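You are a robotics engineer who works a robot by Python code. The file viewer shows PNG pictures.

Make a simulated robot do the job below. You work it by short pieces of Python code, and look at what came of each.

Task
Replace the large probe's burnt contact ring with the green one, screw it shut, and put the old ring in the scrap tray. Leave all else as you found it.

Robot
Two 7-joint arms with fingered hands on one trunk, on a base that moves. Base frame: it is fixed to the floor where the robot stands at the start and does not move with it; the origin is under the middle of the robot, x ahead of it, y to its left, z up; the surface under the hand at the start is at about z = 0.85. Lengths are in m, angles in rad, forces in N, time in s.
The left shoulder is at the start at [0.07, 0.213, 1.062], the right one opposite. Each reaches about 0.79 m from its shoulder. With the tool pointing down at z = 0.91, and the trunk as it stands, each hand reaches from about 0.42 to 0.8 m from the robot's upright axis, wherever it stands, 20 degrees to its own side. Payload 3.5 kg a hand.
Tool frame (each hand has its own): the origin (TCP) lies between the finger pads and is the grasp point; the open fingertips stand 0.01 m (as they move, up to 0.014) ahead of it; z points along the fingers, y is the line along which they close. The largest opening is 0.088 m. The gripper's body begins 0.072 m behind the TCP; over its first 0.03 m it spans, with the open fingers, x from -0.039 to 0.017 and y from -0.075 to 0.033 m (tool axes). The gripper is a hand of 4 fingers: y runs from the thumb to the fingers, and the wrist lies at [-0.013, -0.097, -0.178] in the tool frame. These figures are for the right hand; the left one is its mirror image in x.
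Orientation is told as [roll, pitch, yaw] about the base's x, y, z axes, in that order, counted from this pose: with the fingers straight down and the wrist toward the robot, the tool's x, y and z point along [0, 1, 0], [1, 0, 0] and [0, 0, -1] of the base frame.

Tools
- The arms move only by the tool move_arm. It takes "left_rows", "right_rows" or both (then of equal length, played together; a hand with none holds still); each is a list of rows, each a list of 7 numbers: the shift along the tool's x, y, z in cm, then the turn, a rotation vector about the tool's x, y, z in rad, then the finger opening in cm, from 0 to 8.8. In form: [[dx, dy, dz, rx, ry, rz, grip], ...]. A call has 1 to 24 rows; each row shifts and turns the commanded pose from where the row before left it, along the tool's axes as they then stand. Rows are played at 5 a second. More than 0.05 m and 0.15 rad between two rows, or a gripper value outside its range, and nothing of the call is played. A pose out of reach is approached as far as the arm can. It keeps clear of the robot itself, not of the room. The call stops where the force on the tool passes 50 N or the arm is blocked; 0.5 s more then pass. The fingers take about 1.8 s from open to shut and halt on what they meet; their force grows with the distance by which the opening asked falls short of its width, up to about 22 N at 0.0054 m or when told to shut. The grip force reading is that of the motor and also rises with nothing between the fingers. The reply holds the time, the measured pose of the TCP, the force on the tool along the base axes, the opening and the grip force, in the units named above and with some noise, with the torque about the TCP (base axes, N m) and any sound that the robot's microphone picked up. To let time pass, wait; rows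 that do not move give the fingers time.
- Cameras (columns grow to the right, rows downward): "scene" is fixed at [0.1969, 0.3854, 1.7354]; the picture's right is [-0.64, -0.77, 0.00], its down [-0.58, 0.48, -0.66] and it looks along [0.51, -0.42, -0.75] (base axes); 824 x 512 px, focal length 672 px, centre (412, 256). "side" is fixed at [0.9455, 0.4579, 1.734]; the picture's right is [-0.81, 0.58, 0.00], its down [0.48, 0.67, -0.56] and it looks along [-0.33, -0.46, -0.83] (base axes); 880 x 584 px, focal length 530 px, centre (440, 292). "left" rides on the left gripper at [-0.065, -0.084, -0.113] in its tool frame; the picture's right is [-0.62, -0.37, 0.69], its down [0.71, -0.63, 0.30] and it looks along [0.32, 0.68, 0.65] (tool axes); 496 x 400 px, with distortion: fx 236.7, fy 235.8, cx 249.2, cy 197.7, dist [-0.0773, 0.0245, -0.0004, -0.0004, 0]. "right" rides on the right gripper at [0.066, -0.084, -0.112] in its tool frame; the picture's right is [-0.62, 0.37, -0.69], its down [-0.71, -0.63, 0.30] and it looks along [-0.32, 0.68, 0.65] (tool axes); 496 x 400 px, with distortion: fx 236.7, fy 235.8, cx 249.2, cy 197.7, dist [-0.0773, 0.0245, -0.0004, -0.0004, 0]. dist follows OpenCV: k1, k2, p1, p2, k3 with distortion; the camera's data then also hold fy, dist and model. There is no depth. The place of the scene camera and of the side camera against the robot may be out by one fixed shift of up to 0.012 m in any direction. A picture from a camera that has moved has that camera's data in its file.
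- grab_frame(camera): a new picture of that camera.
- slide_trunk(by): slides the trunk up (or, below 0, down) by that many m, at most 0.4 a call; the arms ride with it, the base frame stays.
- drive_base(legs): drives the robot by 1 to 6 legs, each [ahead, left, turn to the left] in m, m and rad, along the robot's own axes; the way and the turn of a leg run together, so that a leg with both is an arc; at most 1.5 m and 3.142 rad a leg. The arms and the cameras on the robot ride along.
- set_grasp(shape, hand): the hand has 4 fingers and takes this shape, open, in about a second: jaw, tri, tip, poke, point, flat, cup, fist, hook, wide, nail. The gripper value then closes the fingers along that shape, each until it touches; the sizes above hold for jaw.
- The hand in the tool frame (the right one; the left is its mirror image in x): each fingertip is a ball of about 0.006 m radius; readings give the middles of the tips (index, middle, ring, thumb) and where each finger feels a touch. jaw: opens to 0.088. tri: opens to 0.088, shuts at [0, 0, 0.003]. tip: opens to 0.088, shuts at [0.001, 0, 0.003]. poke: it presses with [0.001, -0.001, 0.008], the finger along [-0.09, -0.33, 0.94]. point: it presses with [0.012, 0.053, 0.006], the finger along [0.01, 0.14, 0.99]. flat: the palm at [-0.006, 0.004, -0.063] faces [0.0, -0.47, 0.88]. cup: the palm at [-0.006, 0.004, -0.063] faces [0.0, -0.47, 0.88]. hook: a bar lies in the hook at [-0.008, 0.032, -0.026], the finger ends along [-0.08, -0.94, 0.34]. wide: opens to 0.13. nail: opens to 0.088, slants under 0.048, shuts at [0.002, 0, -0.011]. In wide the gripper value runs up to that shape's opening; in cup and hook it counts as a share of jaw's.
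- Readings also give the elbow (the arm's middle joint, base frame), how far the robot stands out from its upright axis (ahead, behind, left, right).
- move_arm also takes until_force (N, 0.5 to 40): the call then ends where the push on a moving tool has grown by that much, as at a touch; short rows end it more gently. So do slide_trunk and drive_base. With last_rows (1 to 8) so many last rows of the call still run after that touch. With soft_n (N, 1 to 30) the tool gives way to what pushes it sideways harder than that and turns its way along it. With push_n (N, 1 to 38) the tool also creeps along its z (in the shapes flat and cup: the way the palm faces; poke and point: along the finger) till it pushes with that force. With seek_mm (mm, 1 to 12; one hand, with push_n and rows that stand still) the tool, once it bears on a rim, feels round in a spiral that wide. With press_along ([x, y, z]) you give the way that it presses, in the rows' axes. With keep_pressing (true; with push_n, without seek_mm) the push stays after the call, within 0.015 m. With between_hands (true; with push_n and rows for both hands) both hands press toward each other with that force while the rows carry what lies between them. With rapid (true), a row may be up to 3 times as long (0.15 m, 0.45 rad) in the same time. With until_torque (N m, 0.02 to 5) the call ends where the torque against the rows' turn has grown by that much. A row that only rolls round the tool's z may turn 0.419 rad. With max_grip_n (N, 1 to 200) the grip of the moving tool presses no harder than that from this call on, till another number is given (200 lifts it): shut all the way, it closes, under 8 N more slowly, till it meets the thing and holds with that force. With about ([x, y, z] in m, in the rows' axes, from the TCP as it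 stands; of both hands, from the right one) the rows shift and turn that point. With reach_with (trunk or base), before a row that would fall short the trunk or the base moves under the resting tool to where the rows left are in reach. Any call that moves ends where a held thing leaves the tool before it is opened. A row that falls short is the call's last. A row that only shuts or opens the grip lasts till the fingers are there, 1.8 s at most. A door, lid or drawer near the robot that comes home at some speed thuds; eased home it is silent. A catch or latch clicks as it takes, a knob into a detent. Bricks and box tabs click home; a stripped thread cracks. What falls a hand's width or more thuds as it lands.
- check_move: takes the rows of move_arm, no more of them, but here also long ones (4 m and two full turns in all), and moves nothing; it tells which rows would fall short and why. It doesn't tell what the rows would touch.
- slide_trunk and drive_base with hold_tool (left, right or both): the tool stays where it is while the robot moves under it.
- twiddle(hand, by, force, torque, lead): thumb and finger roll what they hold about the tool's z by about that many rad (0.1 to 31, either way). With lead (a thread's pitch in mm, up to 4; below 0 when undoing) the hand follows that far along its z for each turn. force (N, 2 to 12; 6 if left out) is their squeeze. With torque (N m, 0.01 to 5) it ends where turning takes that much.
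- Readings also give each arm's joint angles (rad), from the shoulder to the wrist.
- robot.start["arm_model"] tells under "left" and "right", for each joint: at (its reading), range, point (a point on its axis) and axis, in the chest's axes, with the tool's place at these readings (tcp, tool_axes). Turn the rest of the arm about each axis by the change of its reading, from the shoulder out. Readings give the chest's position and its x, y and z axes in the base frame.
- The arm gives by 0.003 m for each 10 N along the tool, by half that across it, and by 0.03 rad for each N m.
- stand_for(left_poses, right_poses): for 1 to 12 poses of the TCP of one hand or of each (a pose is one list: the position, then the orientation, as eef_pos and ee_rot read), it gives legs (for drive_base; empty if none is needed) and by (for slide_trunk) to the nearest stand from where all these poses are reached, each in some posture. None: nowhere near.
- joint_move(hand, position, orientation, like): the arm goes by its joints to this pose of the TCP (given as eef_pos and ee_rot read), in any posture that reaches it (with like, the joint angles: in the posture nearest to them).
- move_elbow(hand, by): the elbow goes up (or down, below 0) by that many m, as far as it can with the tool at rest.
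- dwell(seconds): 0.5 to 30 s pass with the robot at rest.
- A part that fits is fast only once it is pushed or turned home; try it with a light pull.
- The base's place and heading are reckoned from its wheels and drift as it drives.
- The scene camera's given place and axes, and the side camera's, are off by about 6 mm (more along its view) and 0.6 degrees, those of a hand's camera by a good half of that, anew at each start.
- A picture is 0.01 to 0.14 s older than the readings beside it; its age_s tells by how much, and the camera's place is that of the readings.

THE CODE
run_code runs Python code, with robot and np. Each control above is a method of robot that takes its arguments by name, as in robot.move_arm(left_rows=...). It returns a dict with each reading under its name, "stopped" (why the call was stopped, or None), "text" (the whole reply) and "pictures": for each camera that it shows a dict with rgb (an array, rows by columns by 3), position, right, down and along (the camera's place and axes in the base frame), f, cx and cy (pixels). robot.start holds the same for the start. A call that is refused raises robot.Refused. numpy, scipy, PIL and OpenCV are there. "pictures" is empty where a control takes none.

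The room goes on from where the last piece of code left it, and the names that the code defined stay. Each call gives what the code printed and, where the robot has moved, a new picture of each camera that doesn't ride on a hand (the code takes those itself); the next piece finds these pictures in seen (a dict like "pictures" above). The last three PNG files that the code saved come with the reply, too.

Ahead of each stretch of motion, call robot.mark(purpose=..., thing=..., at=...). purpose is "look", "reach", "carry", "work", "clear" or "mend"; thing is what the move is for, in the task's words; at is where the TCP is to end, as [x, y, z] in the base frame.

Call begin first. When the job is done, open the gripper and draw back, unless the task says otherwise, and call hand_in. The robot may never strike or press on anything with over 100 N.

Request:
begin()

```text
The code runs in /workdir/runs/start0.
time: 0.0
left_eef_pos: [0.4731, 0.2826, 1.1312]
left_ee_rot: [0.0, -0.001, 0.0]
left_force: [0.9, -0.8, -1.0]
left_ft_torque: [-0.02, -0.02, -0.01]
left_grip_width: 0.0877
left_finger_force: 0.0
left_shape: jaw
left_fingertips: [[-0.0051, 0.0488, 0.002], [0.0086, 0.0504, 0.0033], [0.0229, 0.05, 0.0002], [-0.0002, -0.0502, 0.0006]]
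left_joint angles: [2.965, 0.712, 0.716, 1.752, 1.166, -0.476, -0.674]
left_elbow: [0.1317, 0.3903, 1.2899]
right_eef_pos: [0.5332, -0.1149, 1.0335]
right_ee_rot: [-0.001, 0.002, 0.0]
right_force: [0.1, -0.7, -0.9]
right_ft_torque: [0.0, 0.02, 0.03]
right_grip_width: 0.0879
right_finger_force: 0.0
right_shape: jaw
right_fingertips: [[0.0049, 0.0485, 0.0026], [-0.0089, 0.0502, 0.0022], [-0.0225, 0.0498, -0.0001], [0.0008, -0.0498, 0.0016]]
right_joint angles: [2.648, 0.307, 0.794, 1.792, 0.871, -0.271, -0.152]
right_elbow: [0.2215, -0.2825, 1.3038]
trunk travel left (down, up): [-0.625, 0.215]
robot x, y, heading: [0.0036, 0.0002, 0.004]
stands out: [0.596, 0.265, 0.471, 0.351]
chest position: [0.003, 0.0003, 1.0619]
chest axes: [[1.0, 0.0, -0.0026], [0.0, 1.0, -0.0007], [0.0026, 0.0007, 1.0]]
at 0 s; pictures: scene, side
```

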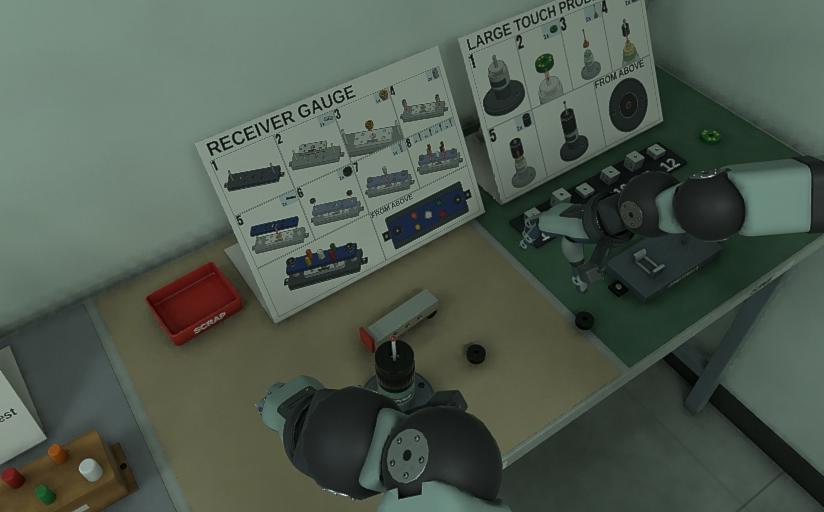

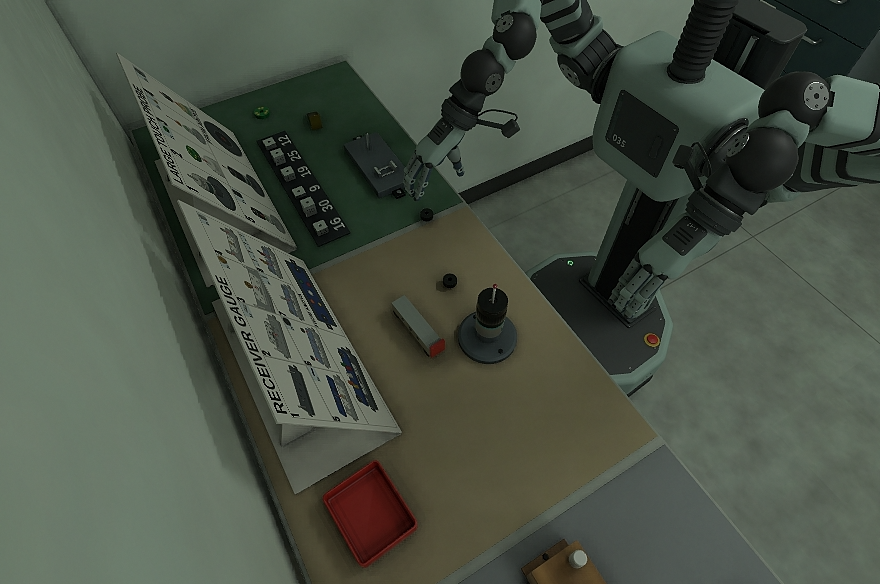

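```python
from PIL import Image
import cv2, json
print(robot.start.keys())
P=robot.start['pictures']
for k,v in P.items():
    print(k,{a:b for a,b in v.items() if a!='rgb'})
def crop(img,box,s,name):
    im=Image.fromarray(np.asarray(img).astype(np.uint8)).crop(box)
    im=im.resize((int(im.width*s),int(im.height*s)),Image.LANCZOS)
    a=np.asarray(im).astype(float)
    a=np.clip(255*(a/ max(1,np.percentile(a,99.7)))**0.8,0,255).astype(np.uint8)
    Image.fromarray(a).save(name)
crop(P['scene']['rgb'],(450,0,680,210),5,'a.png')
crop(P['scene']['rgb'],(330,270,630,440),4,'b.png')
crop(P['side']['rgb'],(370,180,560,380),5,'c.png')
print(robot.start['arm_model'])
```

```text
dict_keys(['stopped', 'text', 'time', 'left_eef_pos', 'left_ee_rot', 'left_force', 'left_ft_torque', 'left_grip_width', 'left_finger_force', 'left_shape', 'left_fingertips', 'left_joint angles', 'left_elbow', 'right_eef_pos', 'right_ee_rot', 'right_force', 'right_ft_torque', 'right_grip_width', 'right_finger_force', 'right_shape', 'right_fingertips', 'right_joint angles', 'right_elbow', 'trunk travel left (down, up)', 'robot x, y, heading', 'stands out', 'chest position', 'chest axes', 'pictures', 'arm_model'])
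scene {'position': array([0.1969, 0.3854, 1.7354]), 'right': array([-0.6367, -0.7711,  0.    ]), 'down': array([-0.579 ,  0.4781, -0.6604]), 'along': array([ 0.5092, -0.4205, -0.7509]), 'f': 672.3, 'cx': 412.0, 'cy': 256.0, 'age_s': 0.09}
right {'position': array([ 0.4475, -0.0494,  1.1459]), 'right': array([ 0.3694, -0.6199,  0.6923]), 'down': array([-0.6301, -0.7146, -0.3038]), 'along': array([ 0.683 , -0.324 , -0.6546]), 'f': 236.7, 'cx': 249.2, 'cy': 197.7, 'fy': 235.8, 'dist': array([-0.0773,  0.0245, -0.0004, -0.0004,  0.    ]), 'model': 'radial', 'age_s': 0.024}
left {'position': array([0.3885, 0.2147, 1.2454]), 'right': array([-0.3695, -0.6203, -0.6919]), 'down': array([-0.63  ,  0.7145, -0.3042]), 'along': array([ 0.683 ,  0.3236, -0.6548]), 'f': 236.7, 'cx': 249.2, 'cy': 197.7, 'fy': 235.8, 'dist': array([-0.0773,  0.0245, -0.0004, -0.0004,  0.    ]), 'model': 'radial', 'age_s': 0.024}
side {'position': array([0.9455, 0.4579, 1.734 ]), 'right': array([-0.814 ,  0.5809,  0.    ]), 'down': array([ 0.4812,  0.6744, -0.5601]), 'along': array([-0.3253, -0.4559, -0.8285]), 'f': 530.5, 'cx': 440.0, 'cy': 292.0, 'age_s': 0.078}
{'left': {'at': [2.96601, 0.71262, 0.71593, 1.75161, 1.16623, -0.47682, -0.67317], 'range': [[-1.15192, 2.96706], [-0.40143, 2.56563], [-2.56563, 2.56563], [0.03491, 2.51327], [-1.46608, 1.46608], [-2.00713, 2.00713], [-3.00197, 3.00197]], 'point': [[0.0672, 0.1447, 0.0004], [0.0672, 0.2121, 0.0005], [0.0788, 0.27, 0.0665], [0.1293, 0.3906, 0.229], [0.3102, 0.2722, 0.2858], [0.3697, 0.293, 0.2504], [0.403, 0.293, 0.2066]], 'axis': [[0.0, -1.0, -0.0007], [-0.9851, -0.0001, 0.1721], [-0.1302, -0.6533, -0.7458], [0.5615, 0.5714, -0.5985], [0.2751, 0.5533, 0.7863], [0.4963, -0.7822, 0.3767], [-0.6053, -0.0007, 0.796]], 'slides': [False, False, False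, False, False, False, False], 'tcp': [0.4674, 0.2805, 0.073], 'tool_axes': [[-0.0001, 1.0, 0.0008], [1.0, 0.0001, 0.0044], [0.0044, 0.0008, -1.0]]}, 'right': {'at': [2.64749, 0.3077, 0.79482, 1.7921, 0.87092, -0.27018, -0.15202], 'range': [[-1.15192, 2.96706], [-0.40143, 2.56563], [-2.56563, 2.56563], [0.03491, 2.51327], [-1.46608, 1.46608], [-2.00713, 2.00713], [-3.00197, 3.00197]], 'point': [[0.0672, -0.1461, 0.0002], [0.0672, -0.2136, 0.0002], [0.1071, -0.2405, 0.0746], [0.2208, -0.2835, 0.244], [0.3717, -0.1259, 0.1958], [0.4291, -0.1288, 0.1519], [0.4624, -0.1287, 0.1081]], 'axis': [[0.0, -1.0, -0.0007], [0.8816, 0.0003, -0.4719], [0.4498, -0.3034, 0.84], [-0.5292, 0.6672, 0.5243], [-0.5967, 0.1467, -0.7889], [-0.1206, -0.9884, -0.0925], [0.6052, 0.0006, -0.7961]], 'slides': [False, False, False, False, False, False, False], 'tcp': [0.5267, -0.116, -0.0255], 'tool_axes': [[0.0001, 1.0, 0.0008], [1.0, -0.0001, 0.0043], [0.0043, 0.0008, -1.0]]}}
at 0 s; pictures: a.png, b.png, c.png
```

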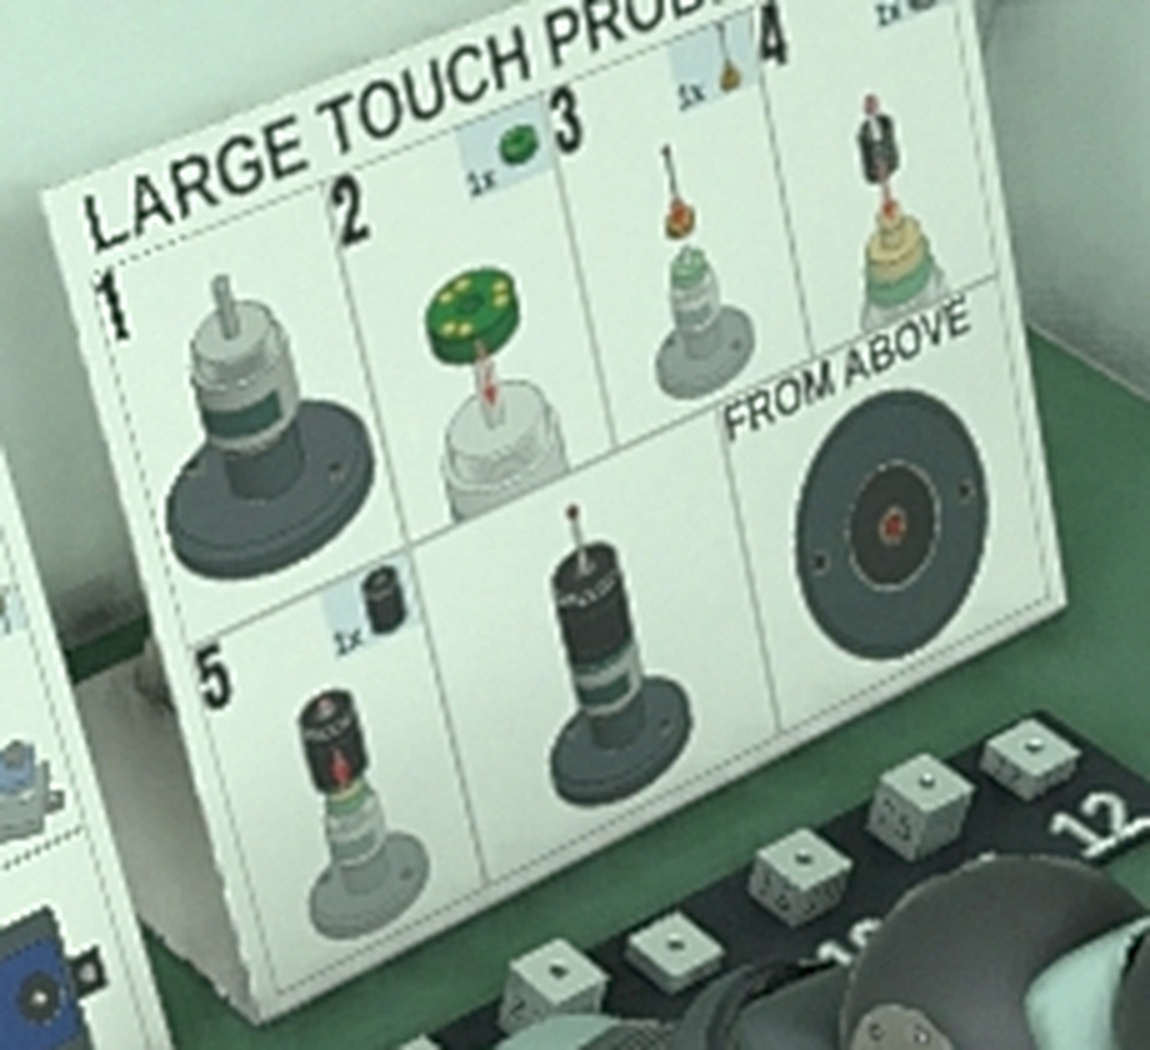

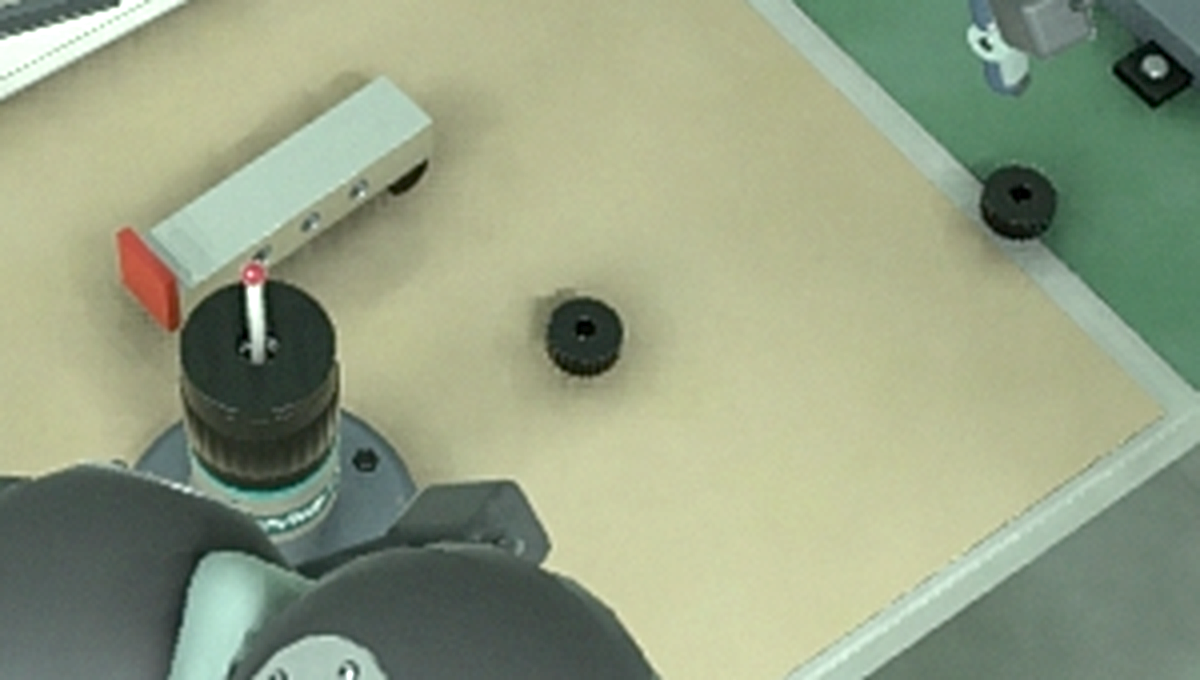

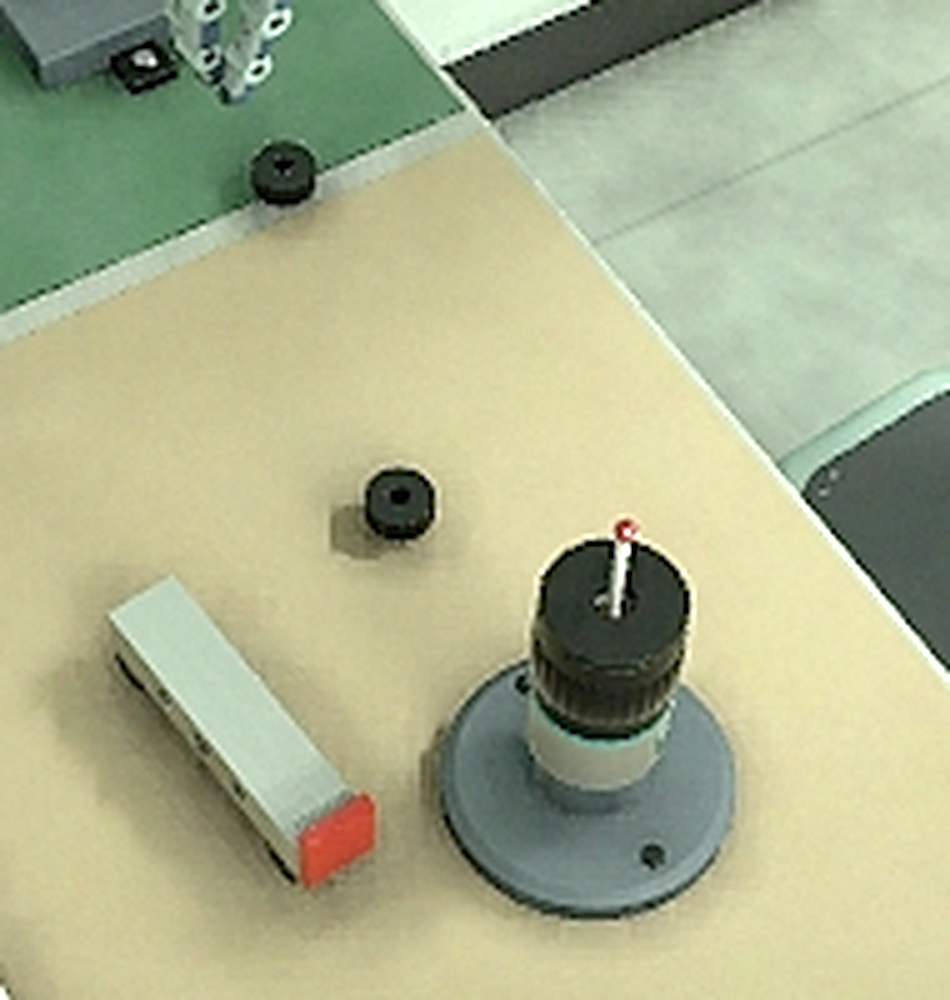

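```python
def grab(cam,n=1):
    acc=None
    for i in range(n):
        r=robot.grab_frame(camera=cam)
        p=r['pictures'][cam]
        a=p['rgb'].astype(float)
        acc=a if acc is None else acc+a
    p=dict(p); p['rgb']=acc/n
    return p
L=grab('left',6);R=grab('right',6);S=grab('scene',10);D=grab('side',10)
crop(L['rgb'],(0,0,496,400),2.4,'a.png')
crop(R['rgb'],(0,0,496,400),2.4,'b.png')
crop(S['rgb'],(560,0,660,100),11,'c.png')
print(robot.grab_frame(camera='left')['text'])
```

```text
taken
at 0 s; pictures: a.png, b.png, c.png
```

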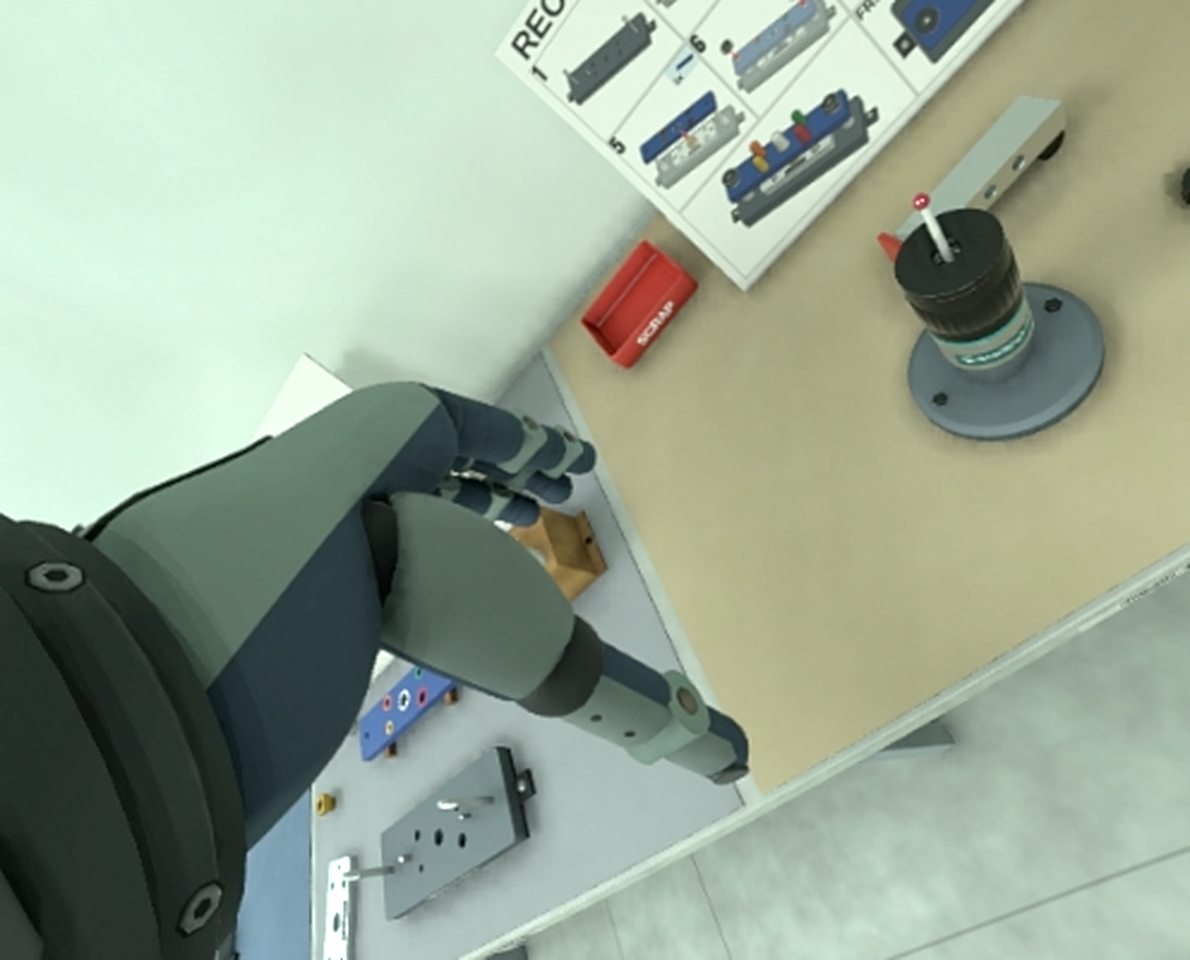

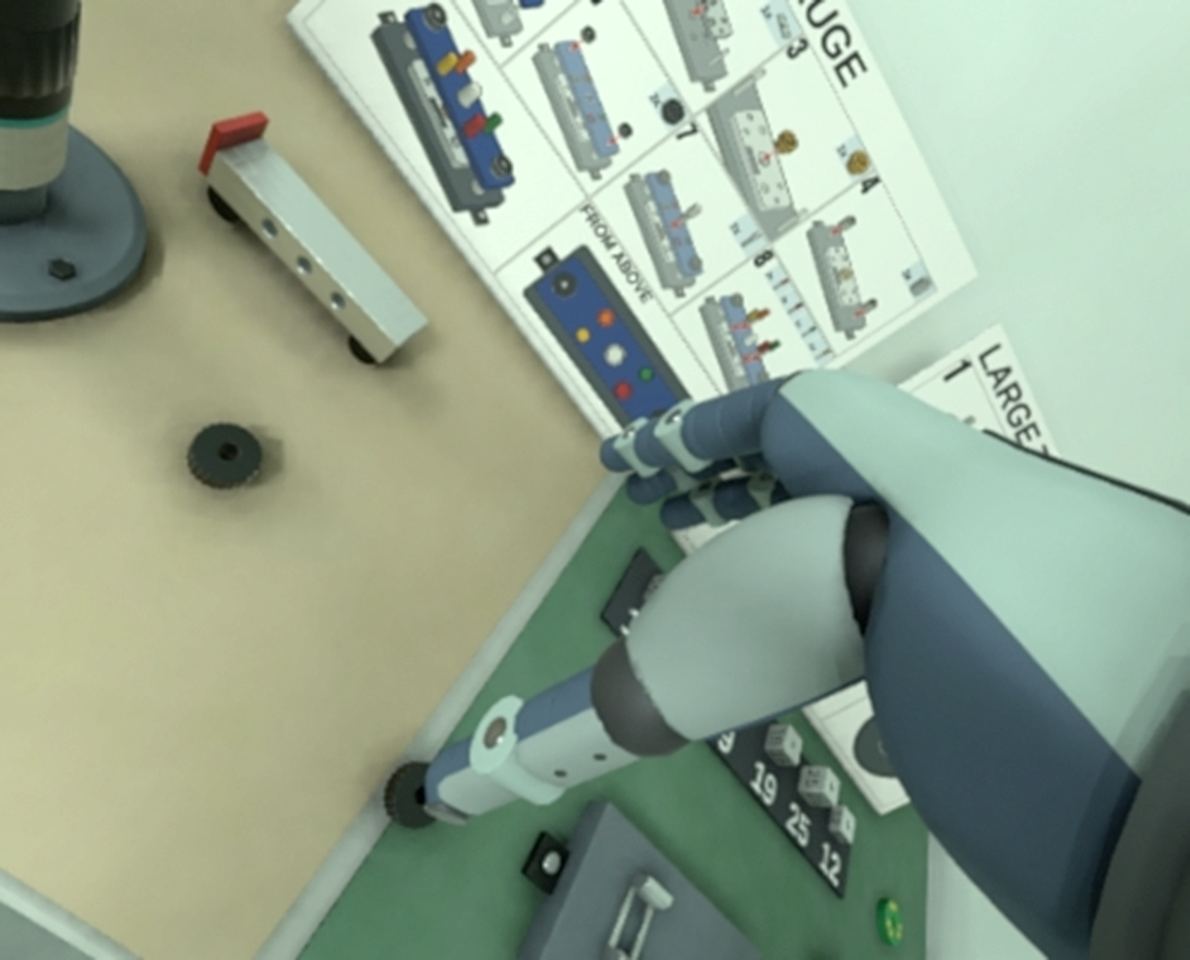

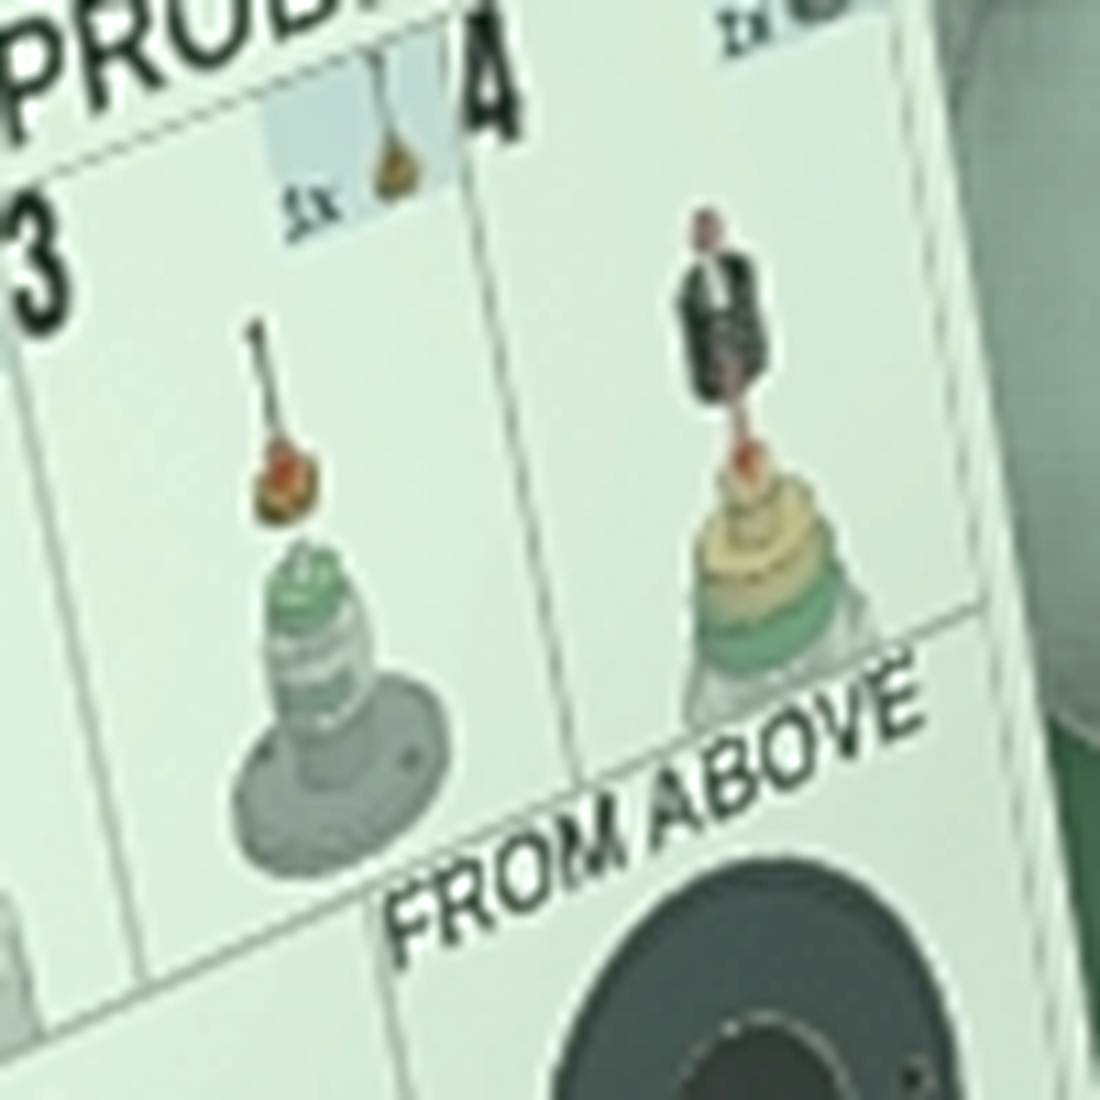

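```python
from scipy.spatial.transform import Rotation as Rot
from scipy.optimize import least_squares
def proj(c,X):
    X=np.atleast_2d(np.array(X,float))-c['position']
    x=X@c['right']; y=X@c['down']; z=X@c['along']
    x=x/z;y=y/z
    if 'dist' in c:
        k1,k2,p1,p2,k3=c['dist']; r2=x*x+y*y
        f=1+k1*r2+k2*r2*r2+k3*r2**3
        x,y=x*f+2*p1*x*y+p2*(r2+2*x*x), y*f+p1*(r2+2*y*y)+2*p2*x*y
    return np.stack([c['cx']+c['f']*x,c['cy']+c.get('fy',c['f'])*y],-1).squeeze()
def ray(c,u,v):
    if 'dist' in c:
        K=np.array([[c['f'],0,c['cx']],[0,c['fy'],c['cy']],[0,0,1]])
        x,y=cv2.undistortPointsIter(np.array([[[u,v]]],float),K,np.array(c['dist']),None,None,(3,50,1e-10))[0,0]
    else:
        x=(u-c['cx'])/c['f'];y=(v-c['cy'])/c['f']
    d=x*c['right']+y*c['down']+c['along']
    return np.array(c['position']),d/np.linalg.norm(d)
def onz(c,u,v,z):
    o,d=ray(c,u,v); return o+d*(z-o[2])/d[2]
def tri(*obs):
    A=np.zeros((3,3));b=np.zeros(3);rs=[]
    for c,u,v in obs:
        o,d=ray(c,u,v);M=np.eye(3)-np.outer(d,d);A+=M;b+=M@o;rs.append((o,M))
    X=np.linalg.solve(A,b)
    return X,[round(float(np.linalg.norm(M@(X-o))),4) for o,M in rs]
def zoom(c,box,s,name=None,grid=10,pts=None,gam=0.75,lines=None):
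    img=np.clip(c['rgb'],0,255).astype(np.float32)
    x0,y0,x1,y1=box
    sub=img[y0:y1,x0:x1]
    a=cv2.resize(sub,None,fx=s,fy=s,interpolation=cv2.INTER_CUBIC)
    a=np.clip(255*(np.clip(a,0,None)/max(1,np.percentile(a,99.7)))**gam,0,255).astype(np.uint8).copy()
    # pixel coordinate convention: u = continuous coordinate, pixel i centre at i
    T=lambda u,v:(int(round((u-x0+0.5)*s)),int(round((v-y0+0.5)*s)))
    if grid:
        for u in range((x0//grid+1)*grid,x1,grid):
            X=T(u,0)[0]; cv2.line(a,(X,0),(X,8),(255,255,0),1); cv2.putText(a,str(u),(X-12,20),0,0.4,(255,255,0),1)
        for v in range((y0//grid+1)*grid,y1,grid):
            Y=T(0,v)[1]; cv2.line(a,(0,Y),(8,Y),(255,255,0),1); cv2.putText(a,str(v),(10,Y+4),0,0.4,(255,255,0),1)
    if pts is not None:
        for u,v in np.atleast_2d(pts):
            cv2.circle(a,T(u,v),1,(255,0,255),-1)
    if name: Image.fromarray(a).save(name)
    return a
np.set_printoptions(precision=4,suppress=True)
zoom(S,(355,320,445,420),10,'a.png')
zoom(D,(445,270,535,370),10,'b.png')
zoom(L,(360,70,470,190),9,'c.png')
```

```text
at 0 s; pictures: a.png, b.png, c.png
```

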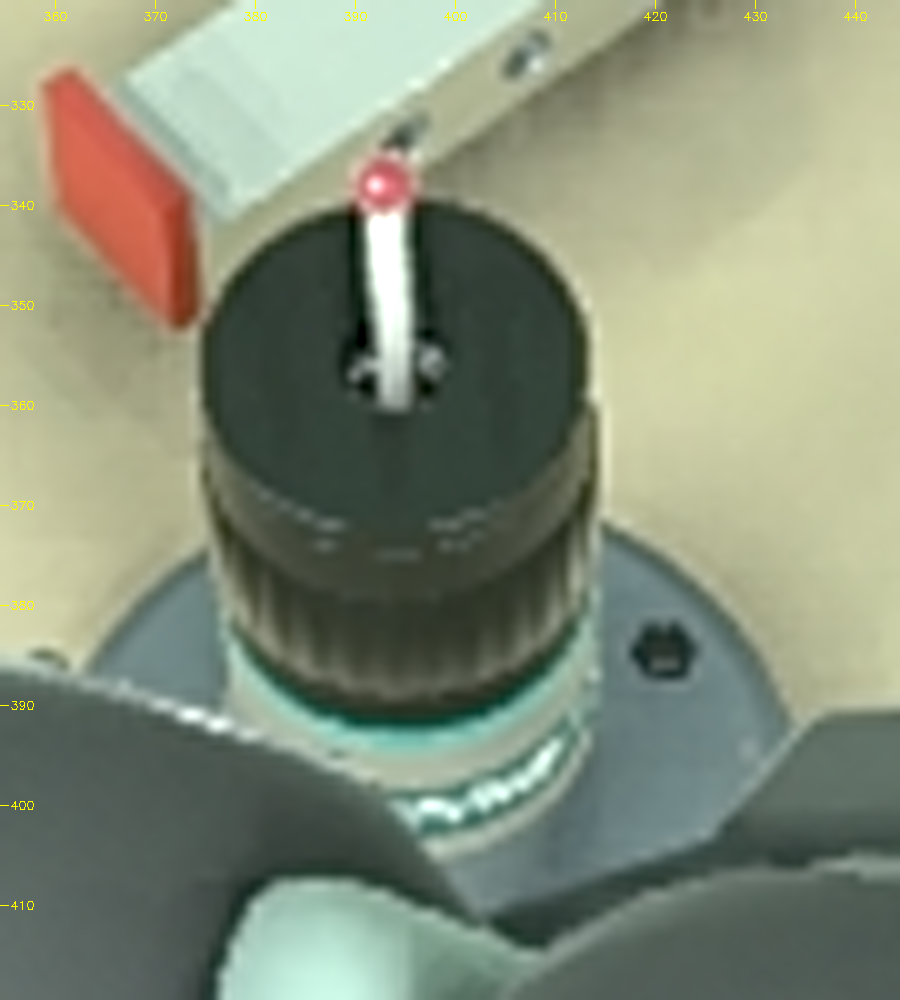

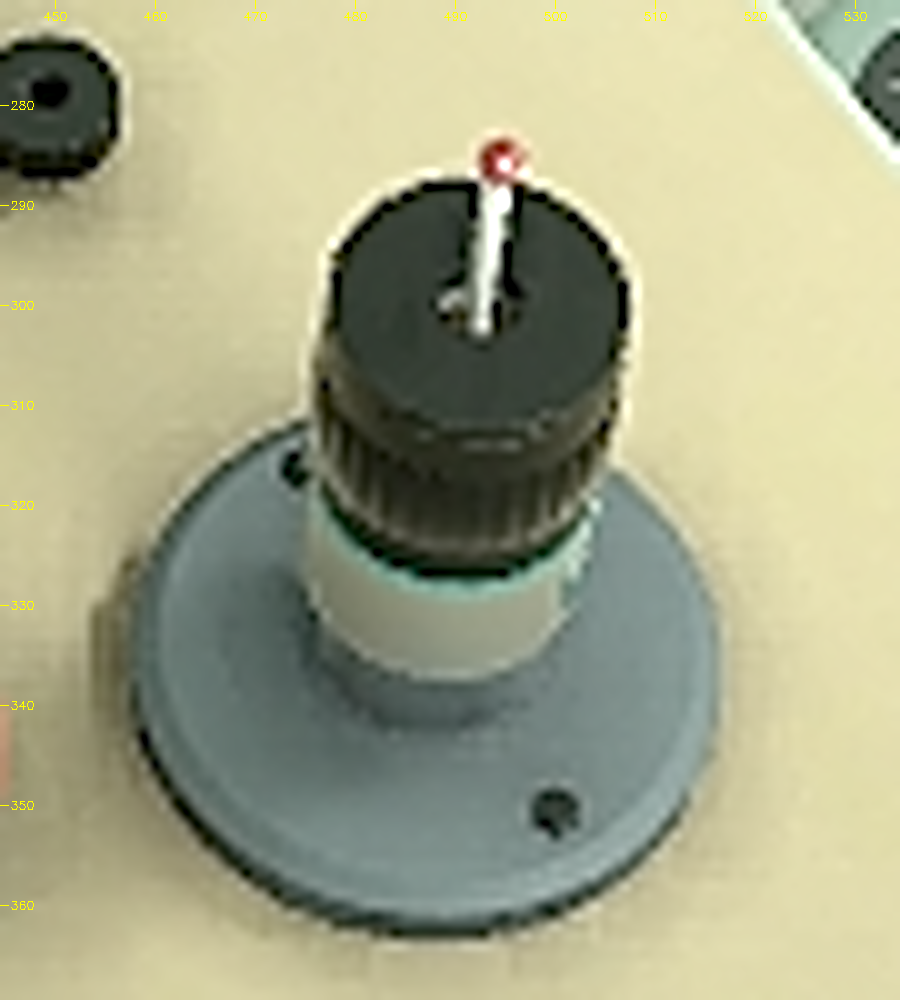

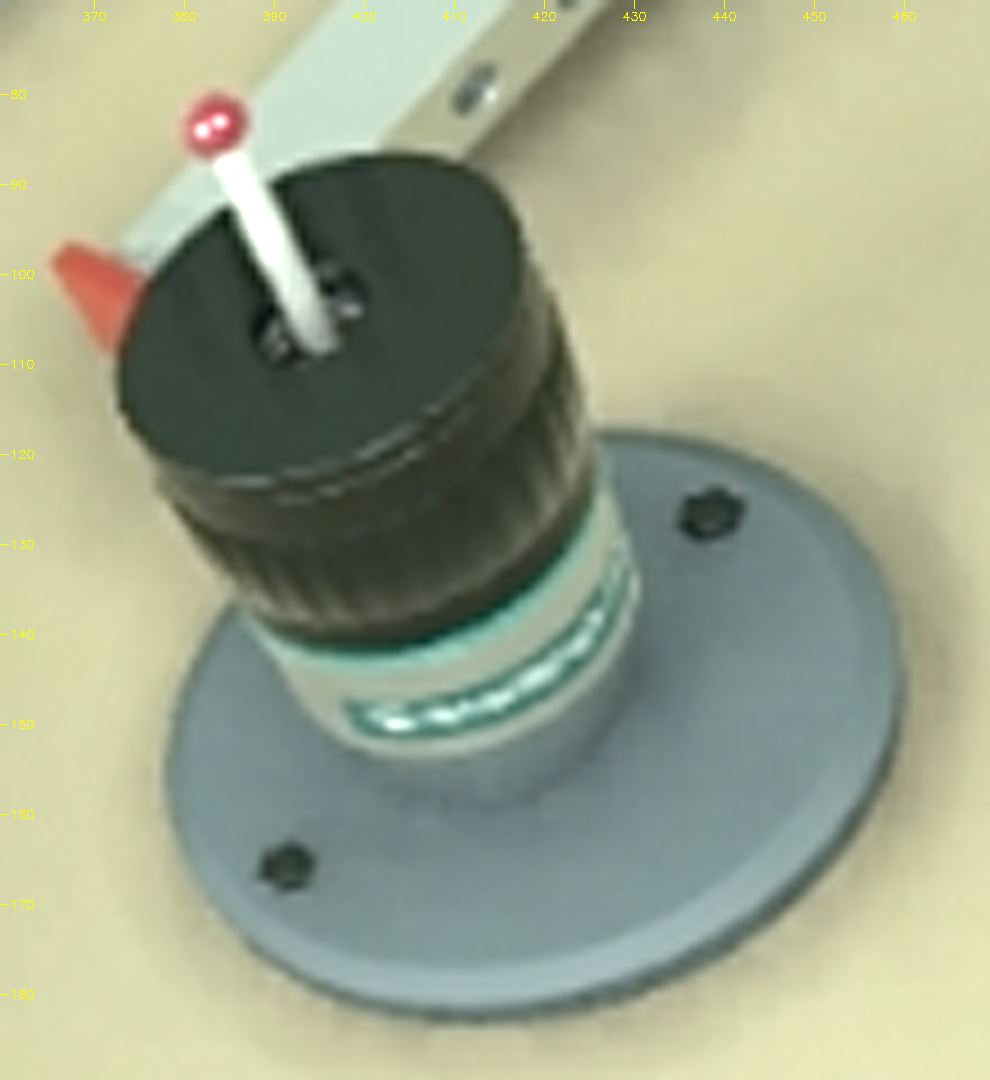

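```python
print('ball',tri((S,392.8,337.8),(D,494.7,285.5),(L,383.5,83.3)))
print('ball SD',tri((S,392.8,337.8),(D,494.7,285.5)))
print('captop',tri((S,393.8,355.5),(D,492.3,299.8),(L,394,104.5)))
print('bolt1',tri((S,420.8,384.6),(D,474.3,316.3),(L,438.5,126.5),(R,25.5,112)))
print('bolt2',tri((D,500,350.6),(L,391.4,165.7)))
zoom(S,(680,110,740,160),14,'a.png')
zoom(D,(235,90,335,140),11,'b.png')
zoom(R,(0,0,200,220),5,'c.png')
```

```text
ball (array([0.5857, 0.1052, 1.0212]), [0.0113, 0.0019, 0.0095])
ball SD (array([0.5859, 0.1013, 1.0241]), [0.0066, 0.0066])
captop (array([0.586 , 0.105 , 0.9795]), [0.0117, 0.0022, 0.0095])
bolt1 (array([0.5776, 0.0682, 0.8738]), [0.0149, 0.0089, 0.008, 0.0112])
bolt2 (array([0.589 , 0.1528, 0.8633]), [0.0035, 0.0035])
at 0 s; pictures: a.png, b.png, c.png
```

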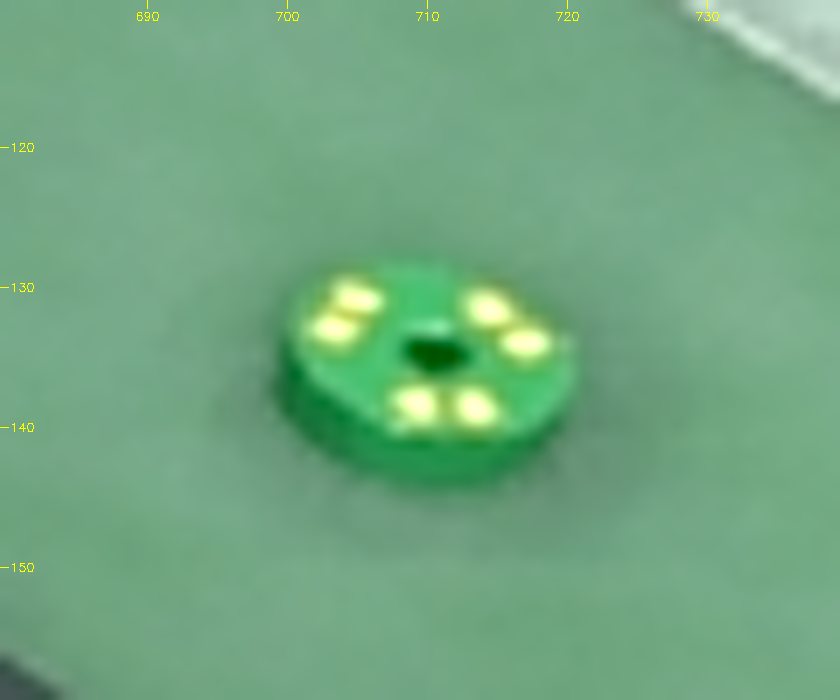

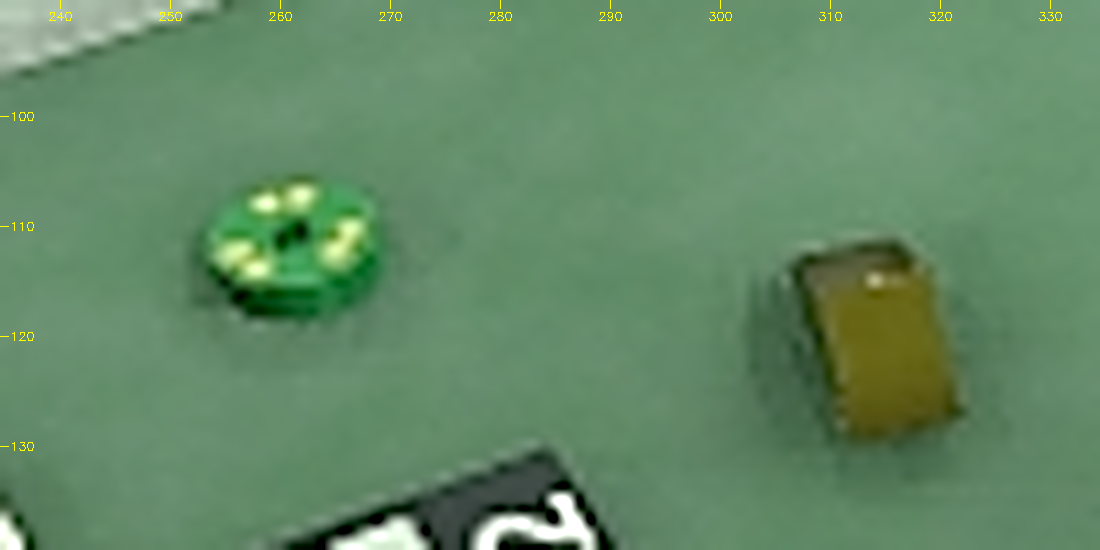

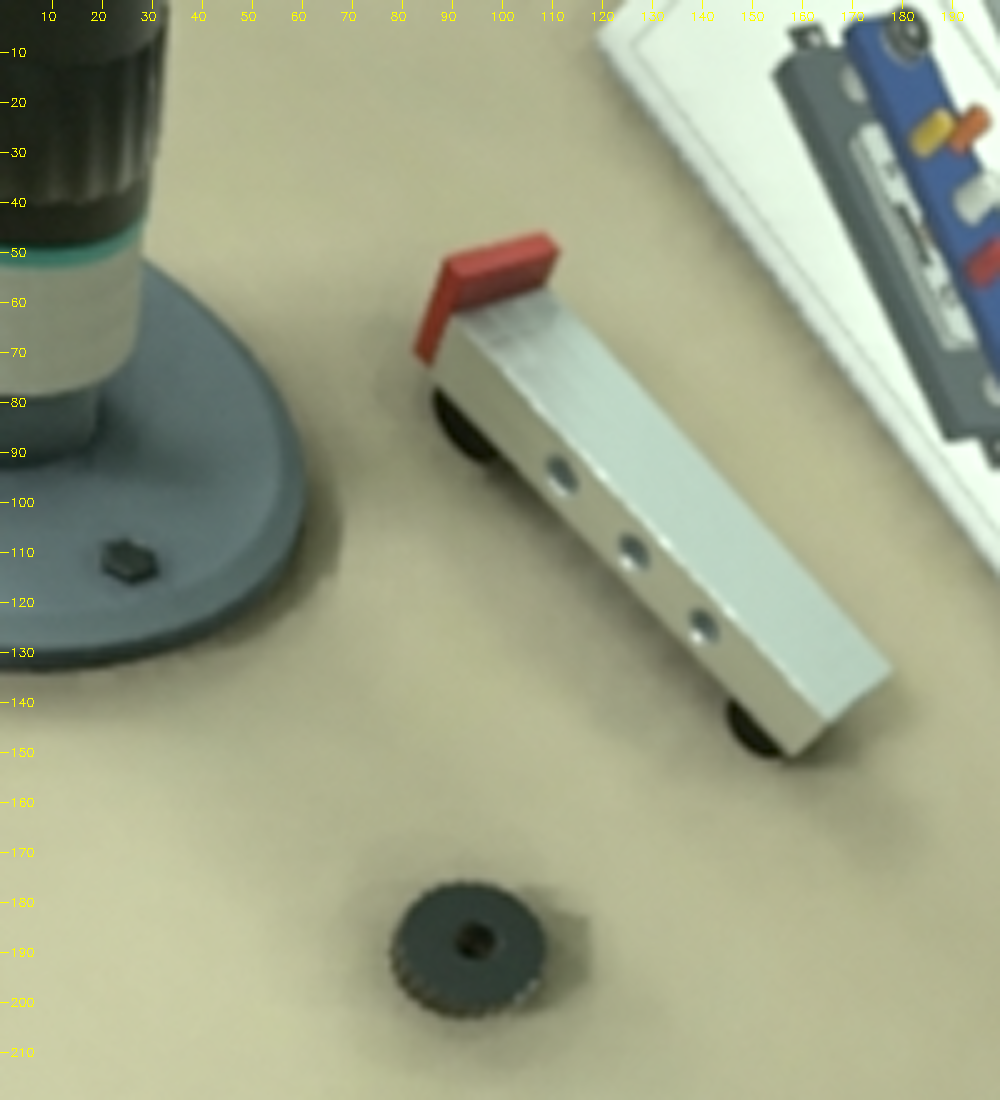

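```python
zoom(S,(345,275,495,375),8,'a.png')
zoom(D,(380,265,470,365),10,'b.png')
zoom(L,(355,25,496,125),8,'c.png')
```

```text
at 0 s; pictures: a.png, b.png, c.png
```

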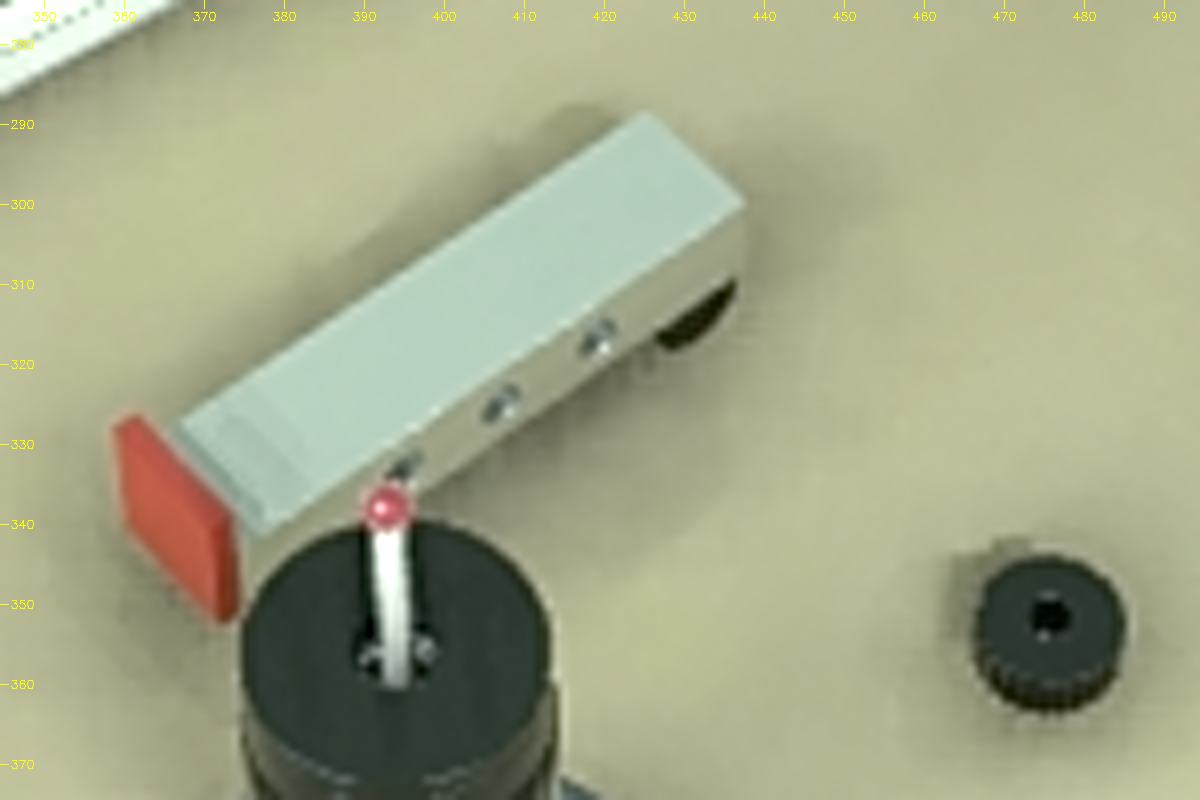

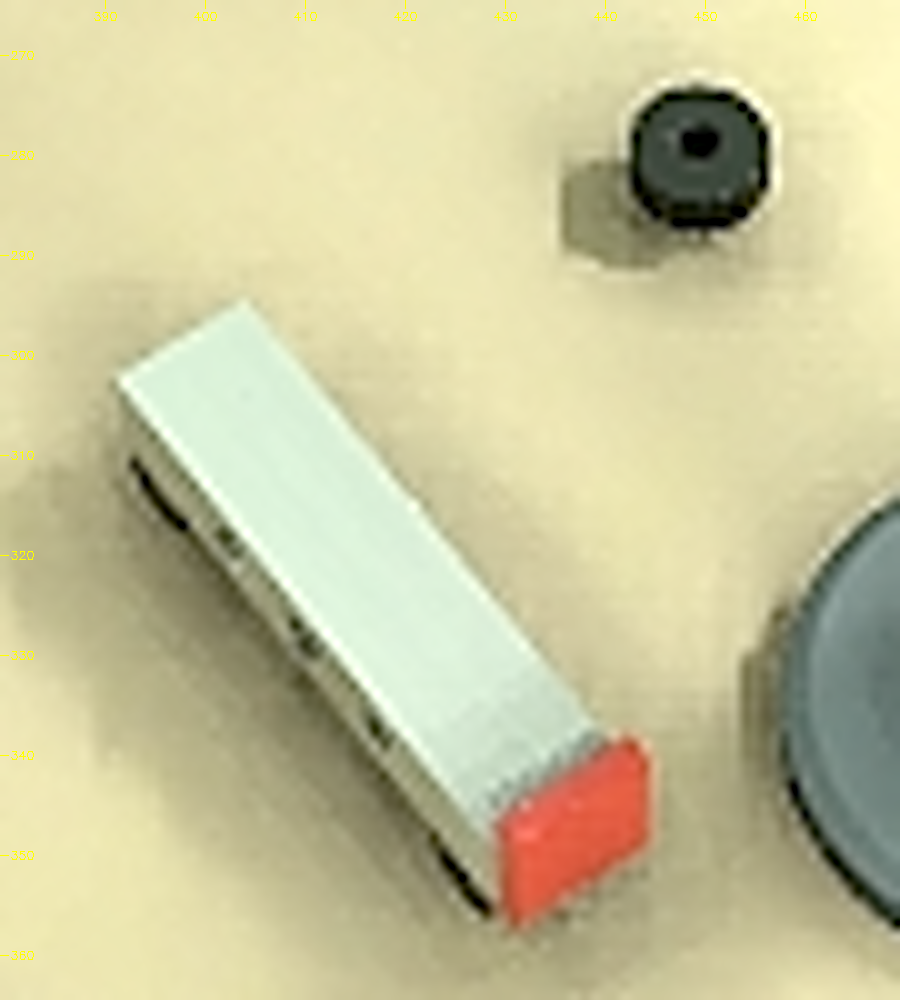

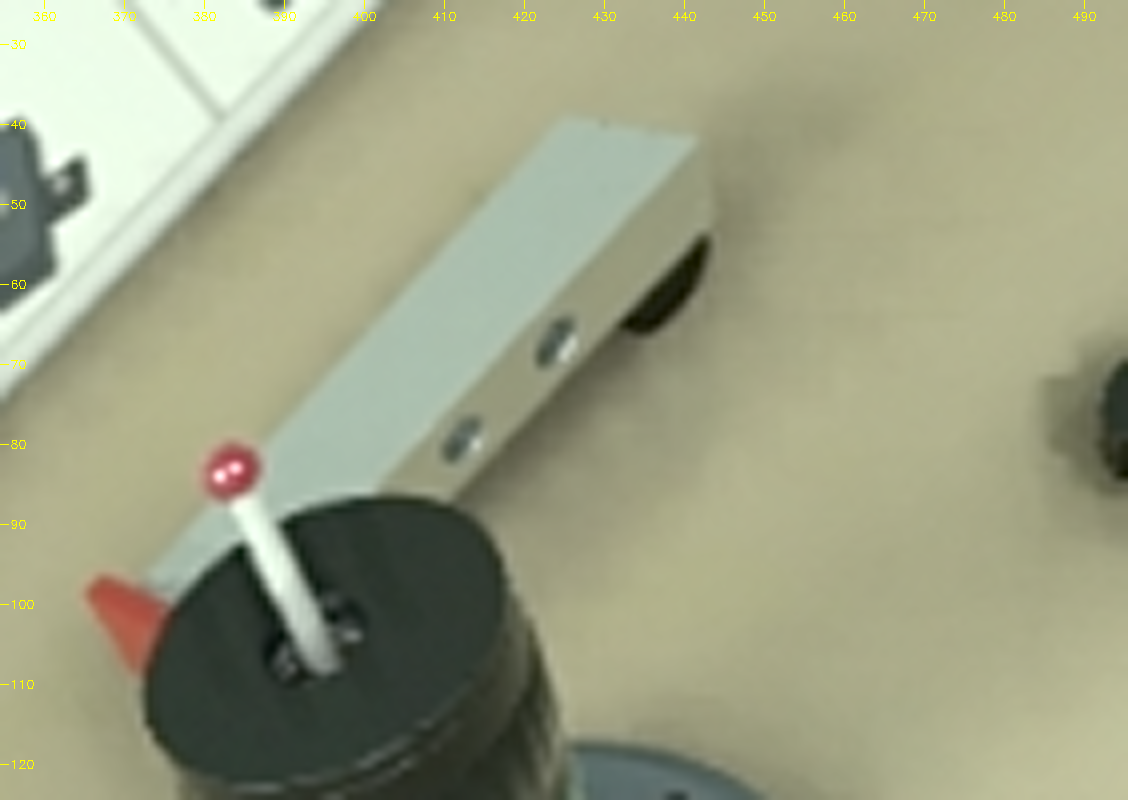

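```python
zoom(S,(135,250,295,355),7,'a.png')
zoom(D,(280,410,430,575),6,'b.png')
zoom(L,(200,10,330,165),7,'c.png')
```

```text
at 0 s; pictures: a.png, b.png, c.png
```

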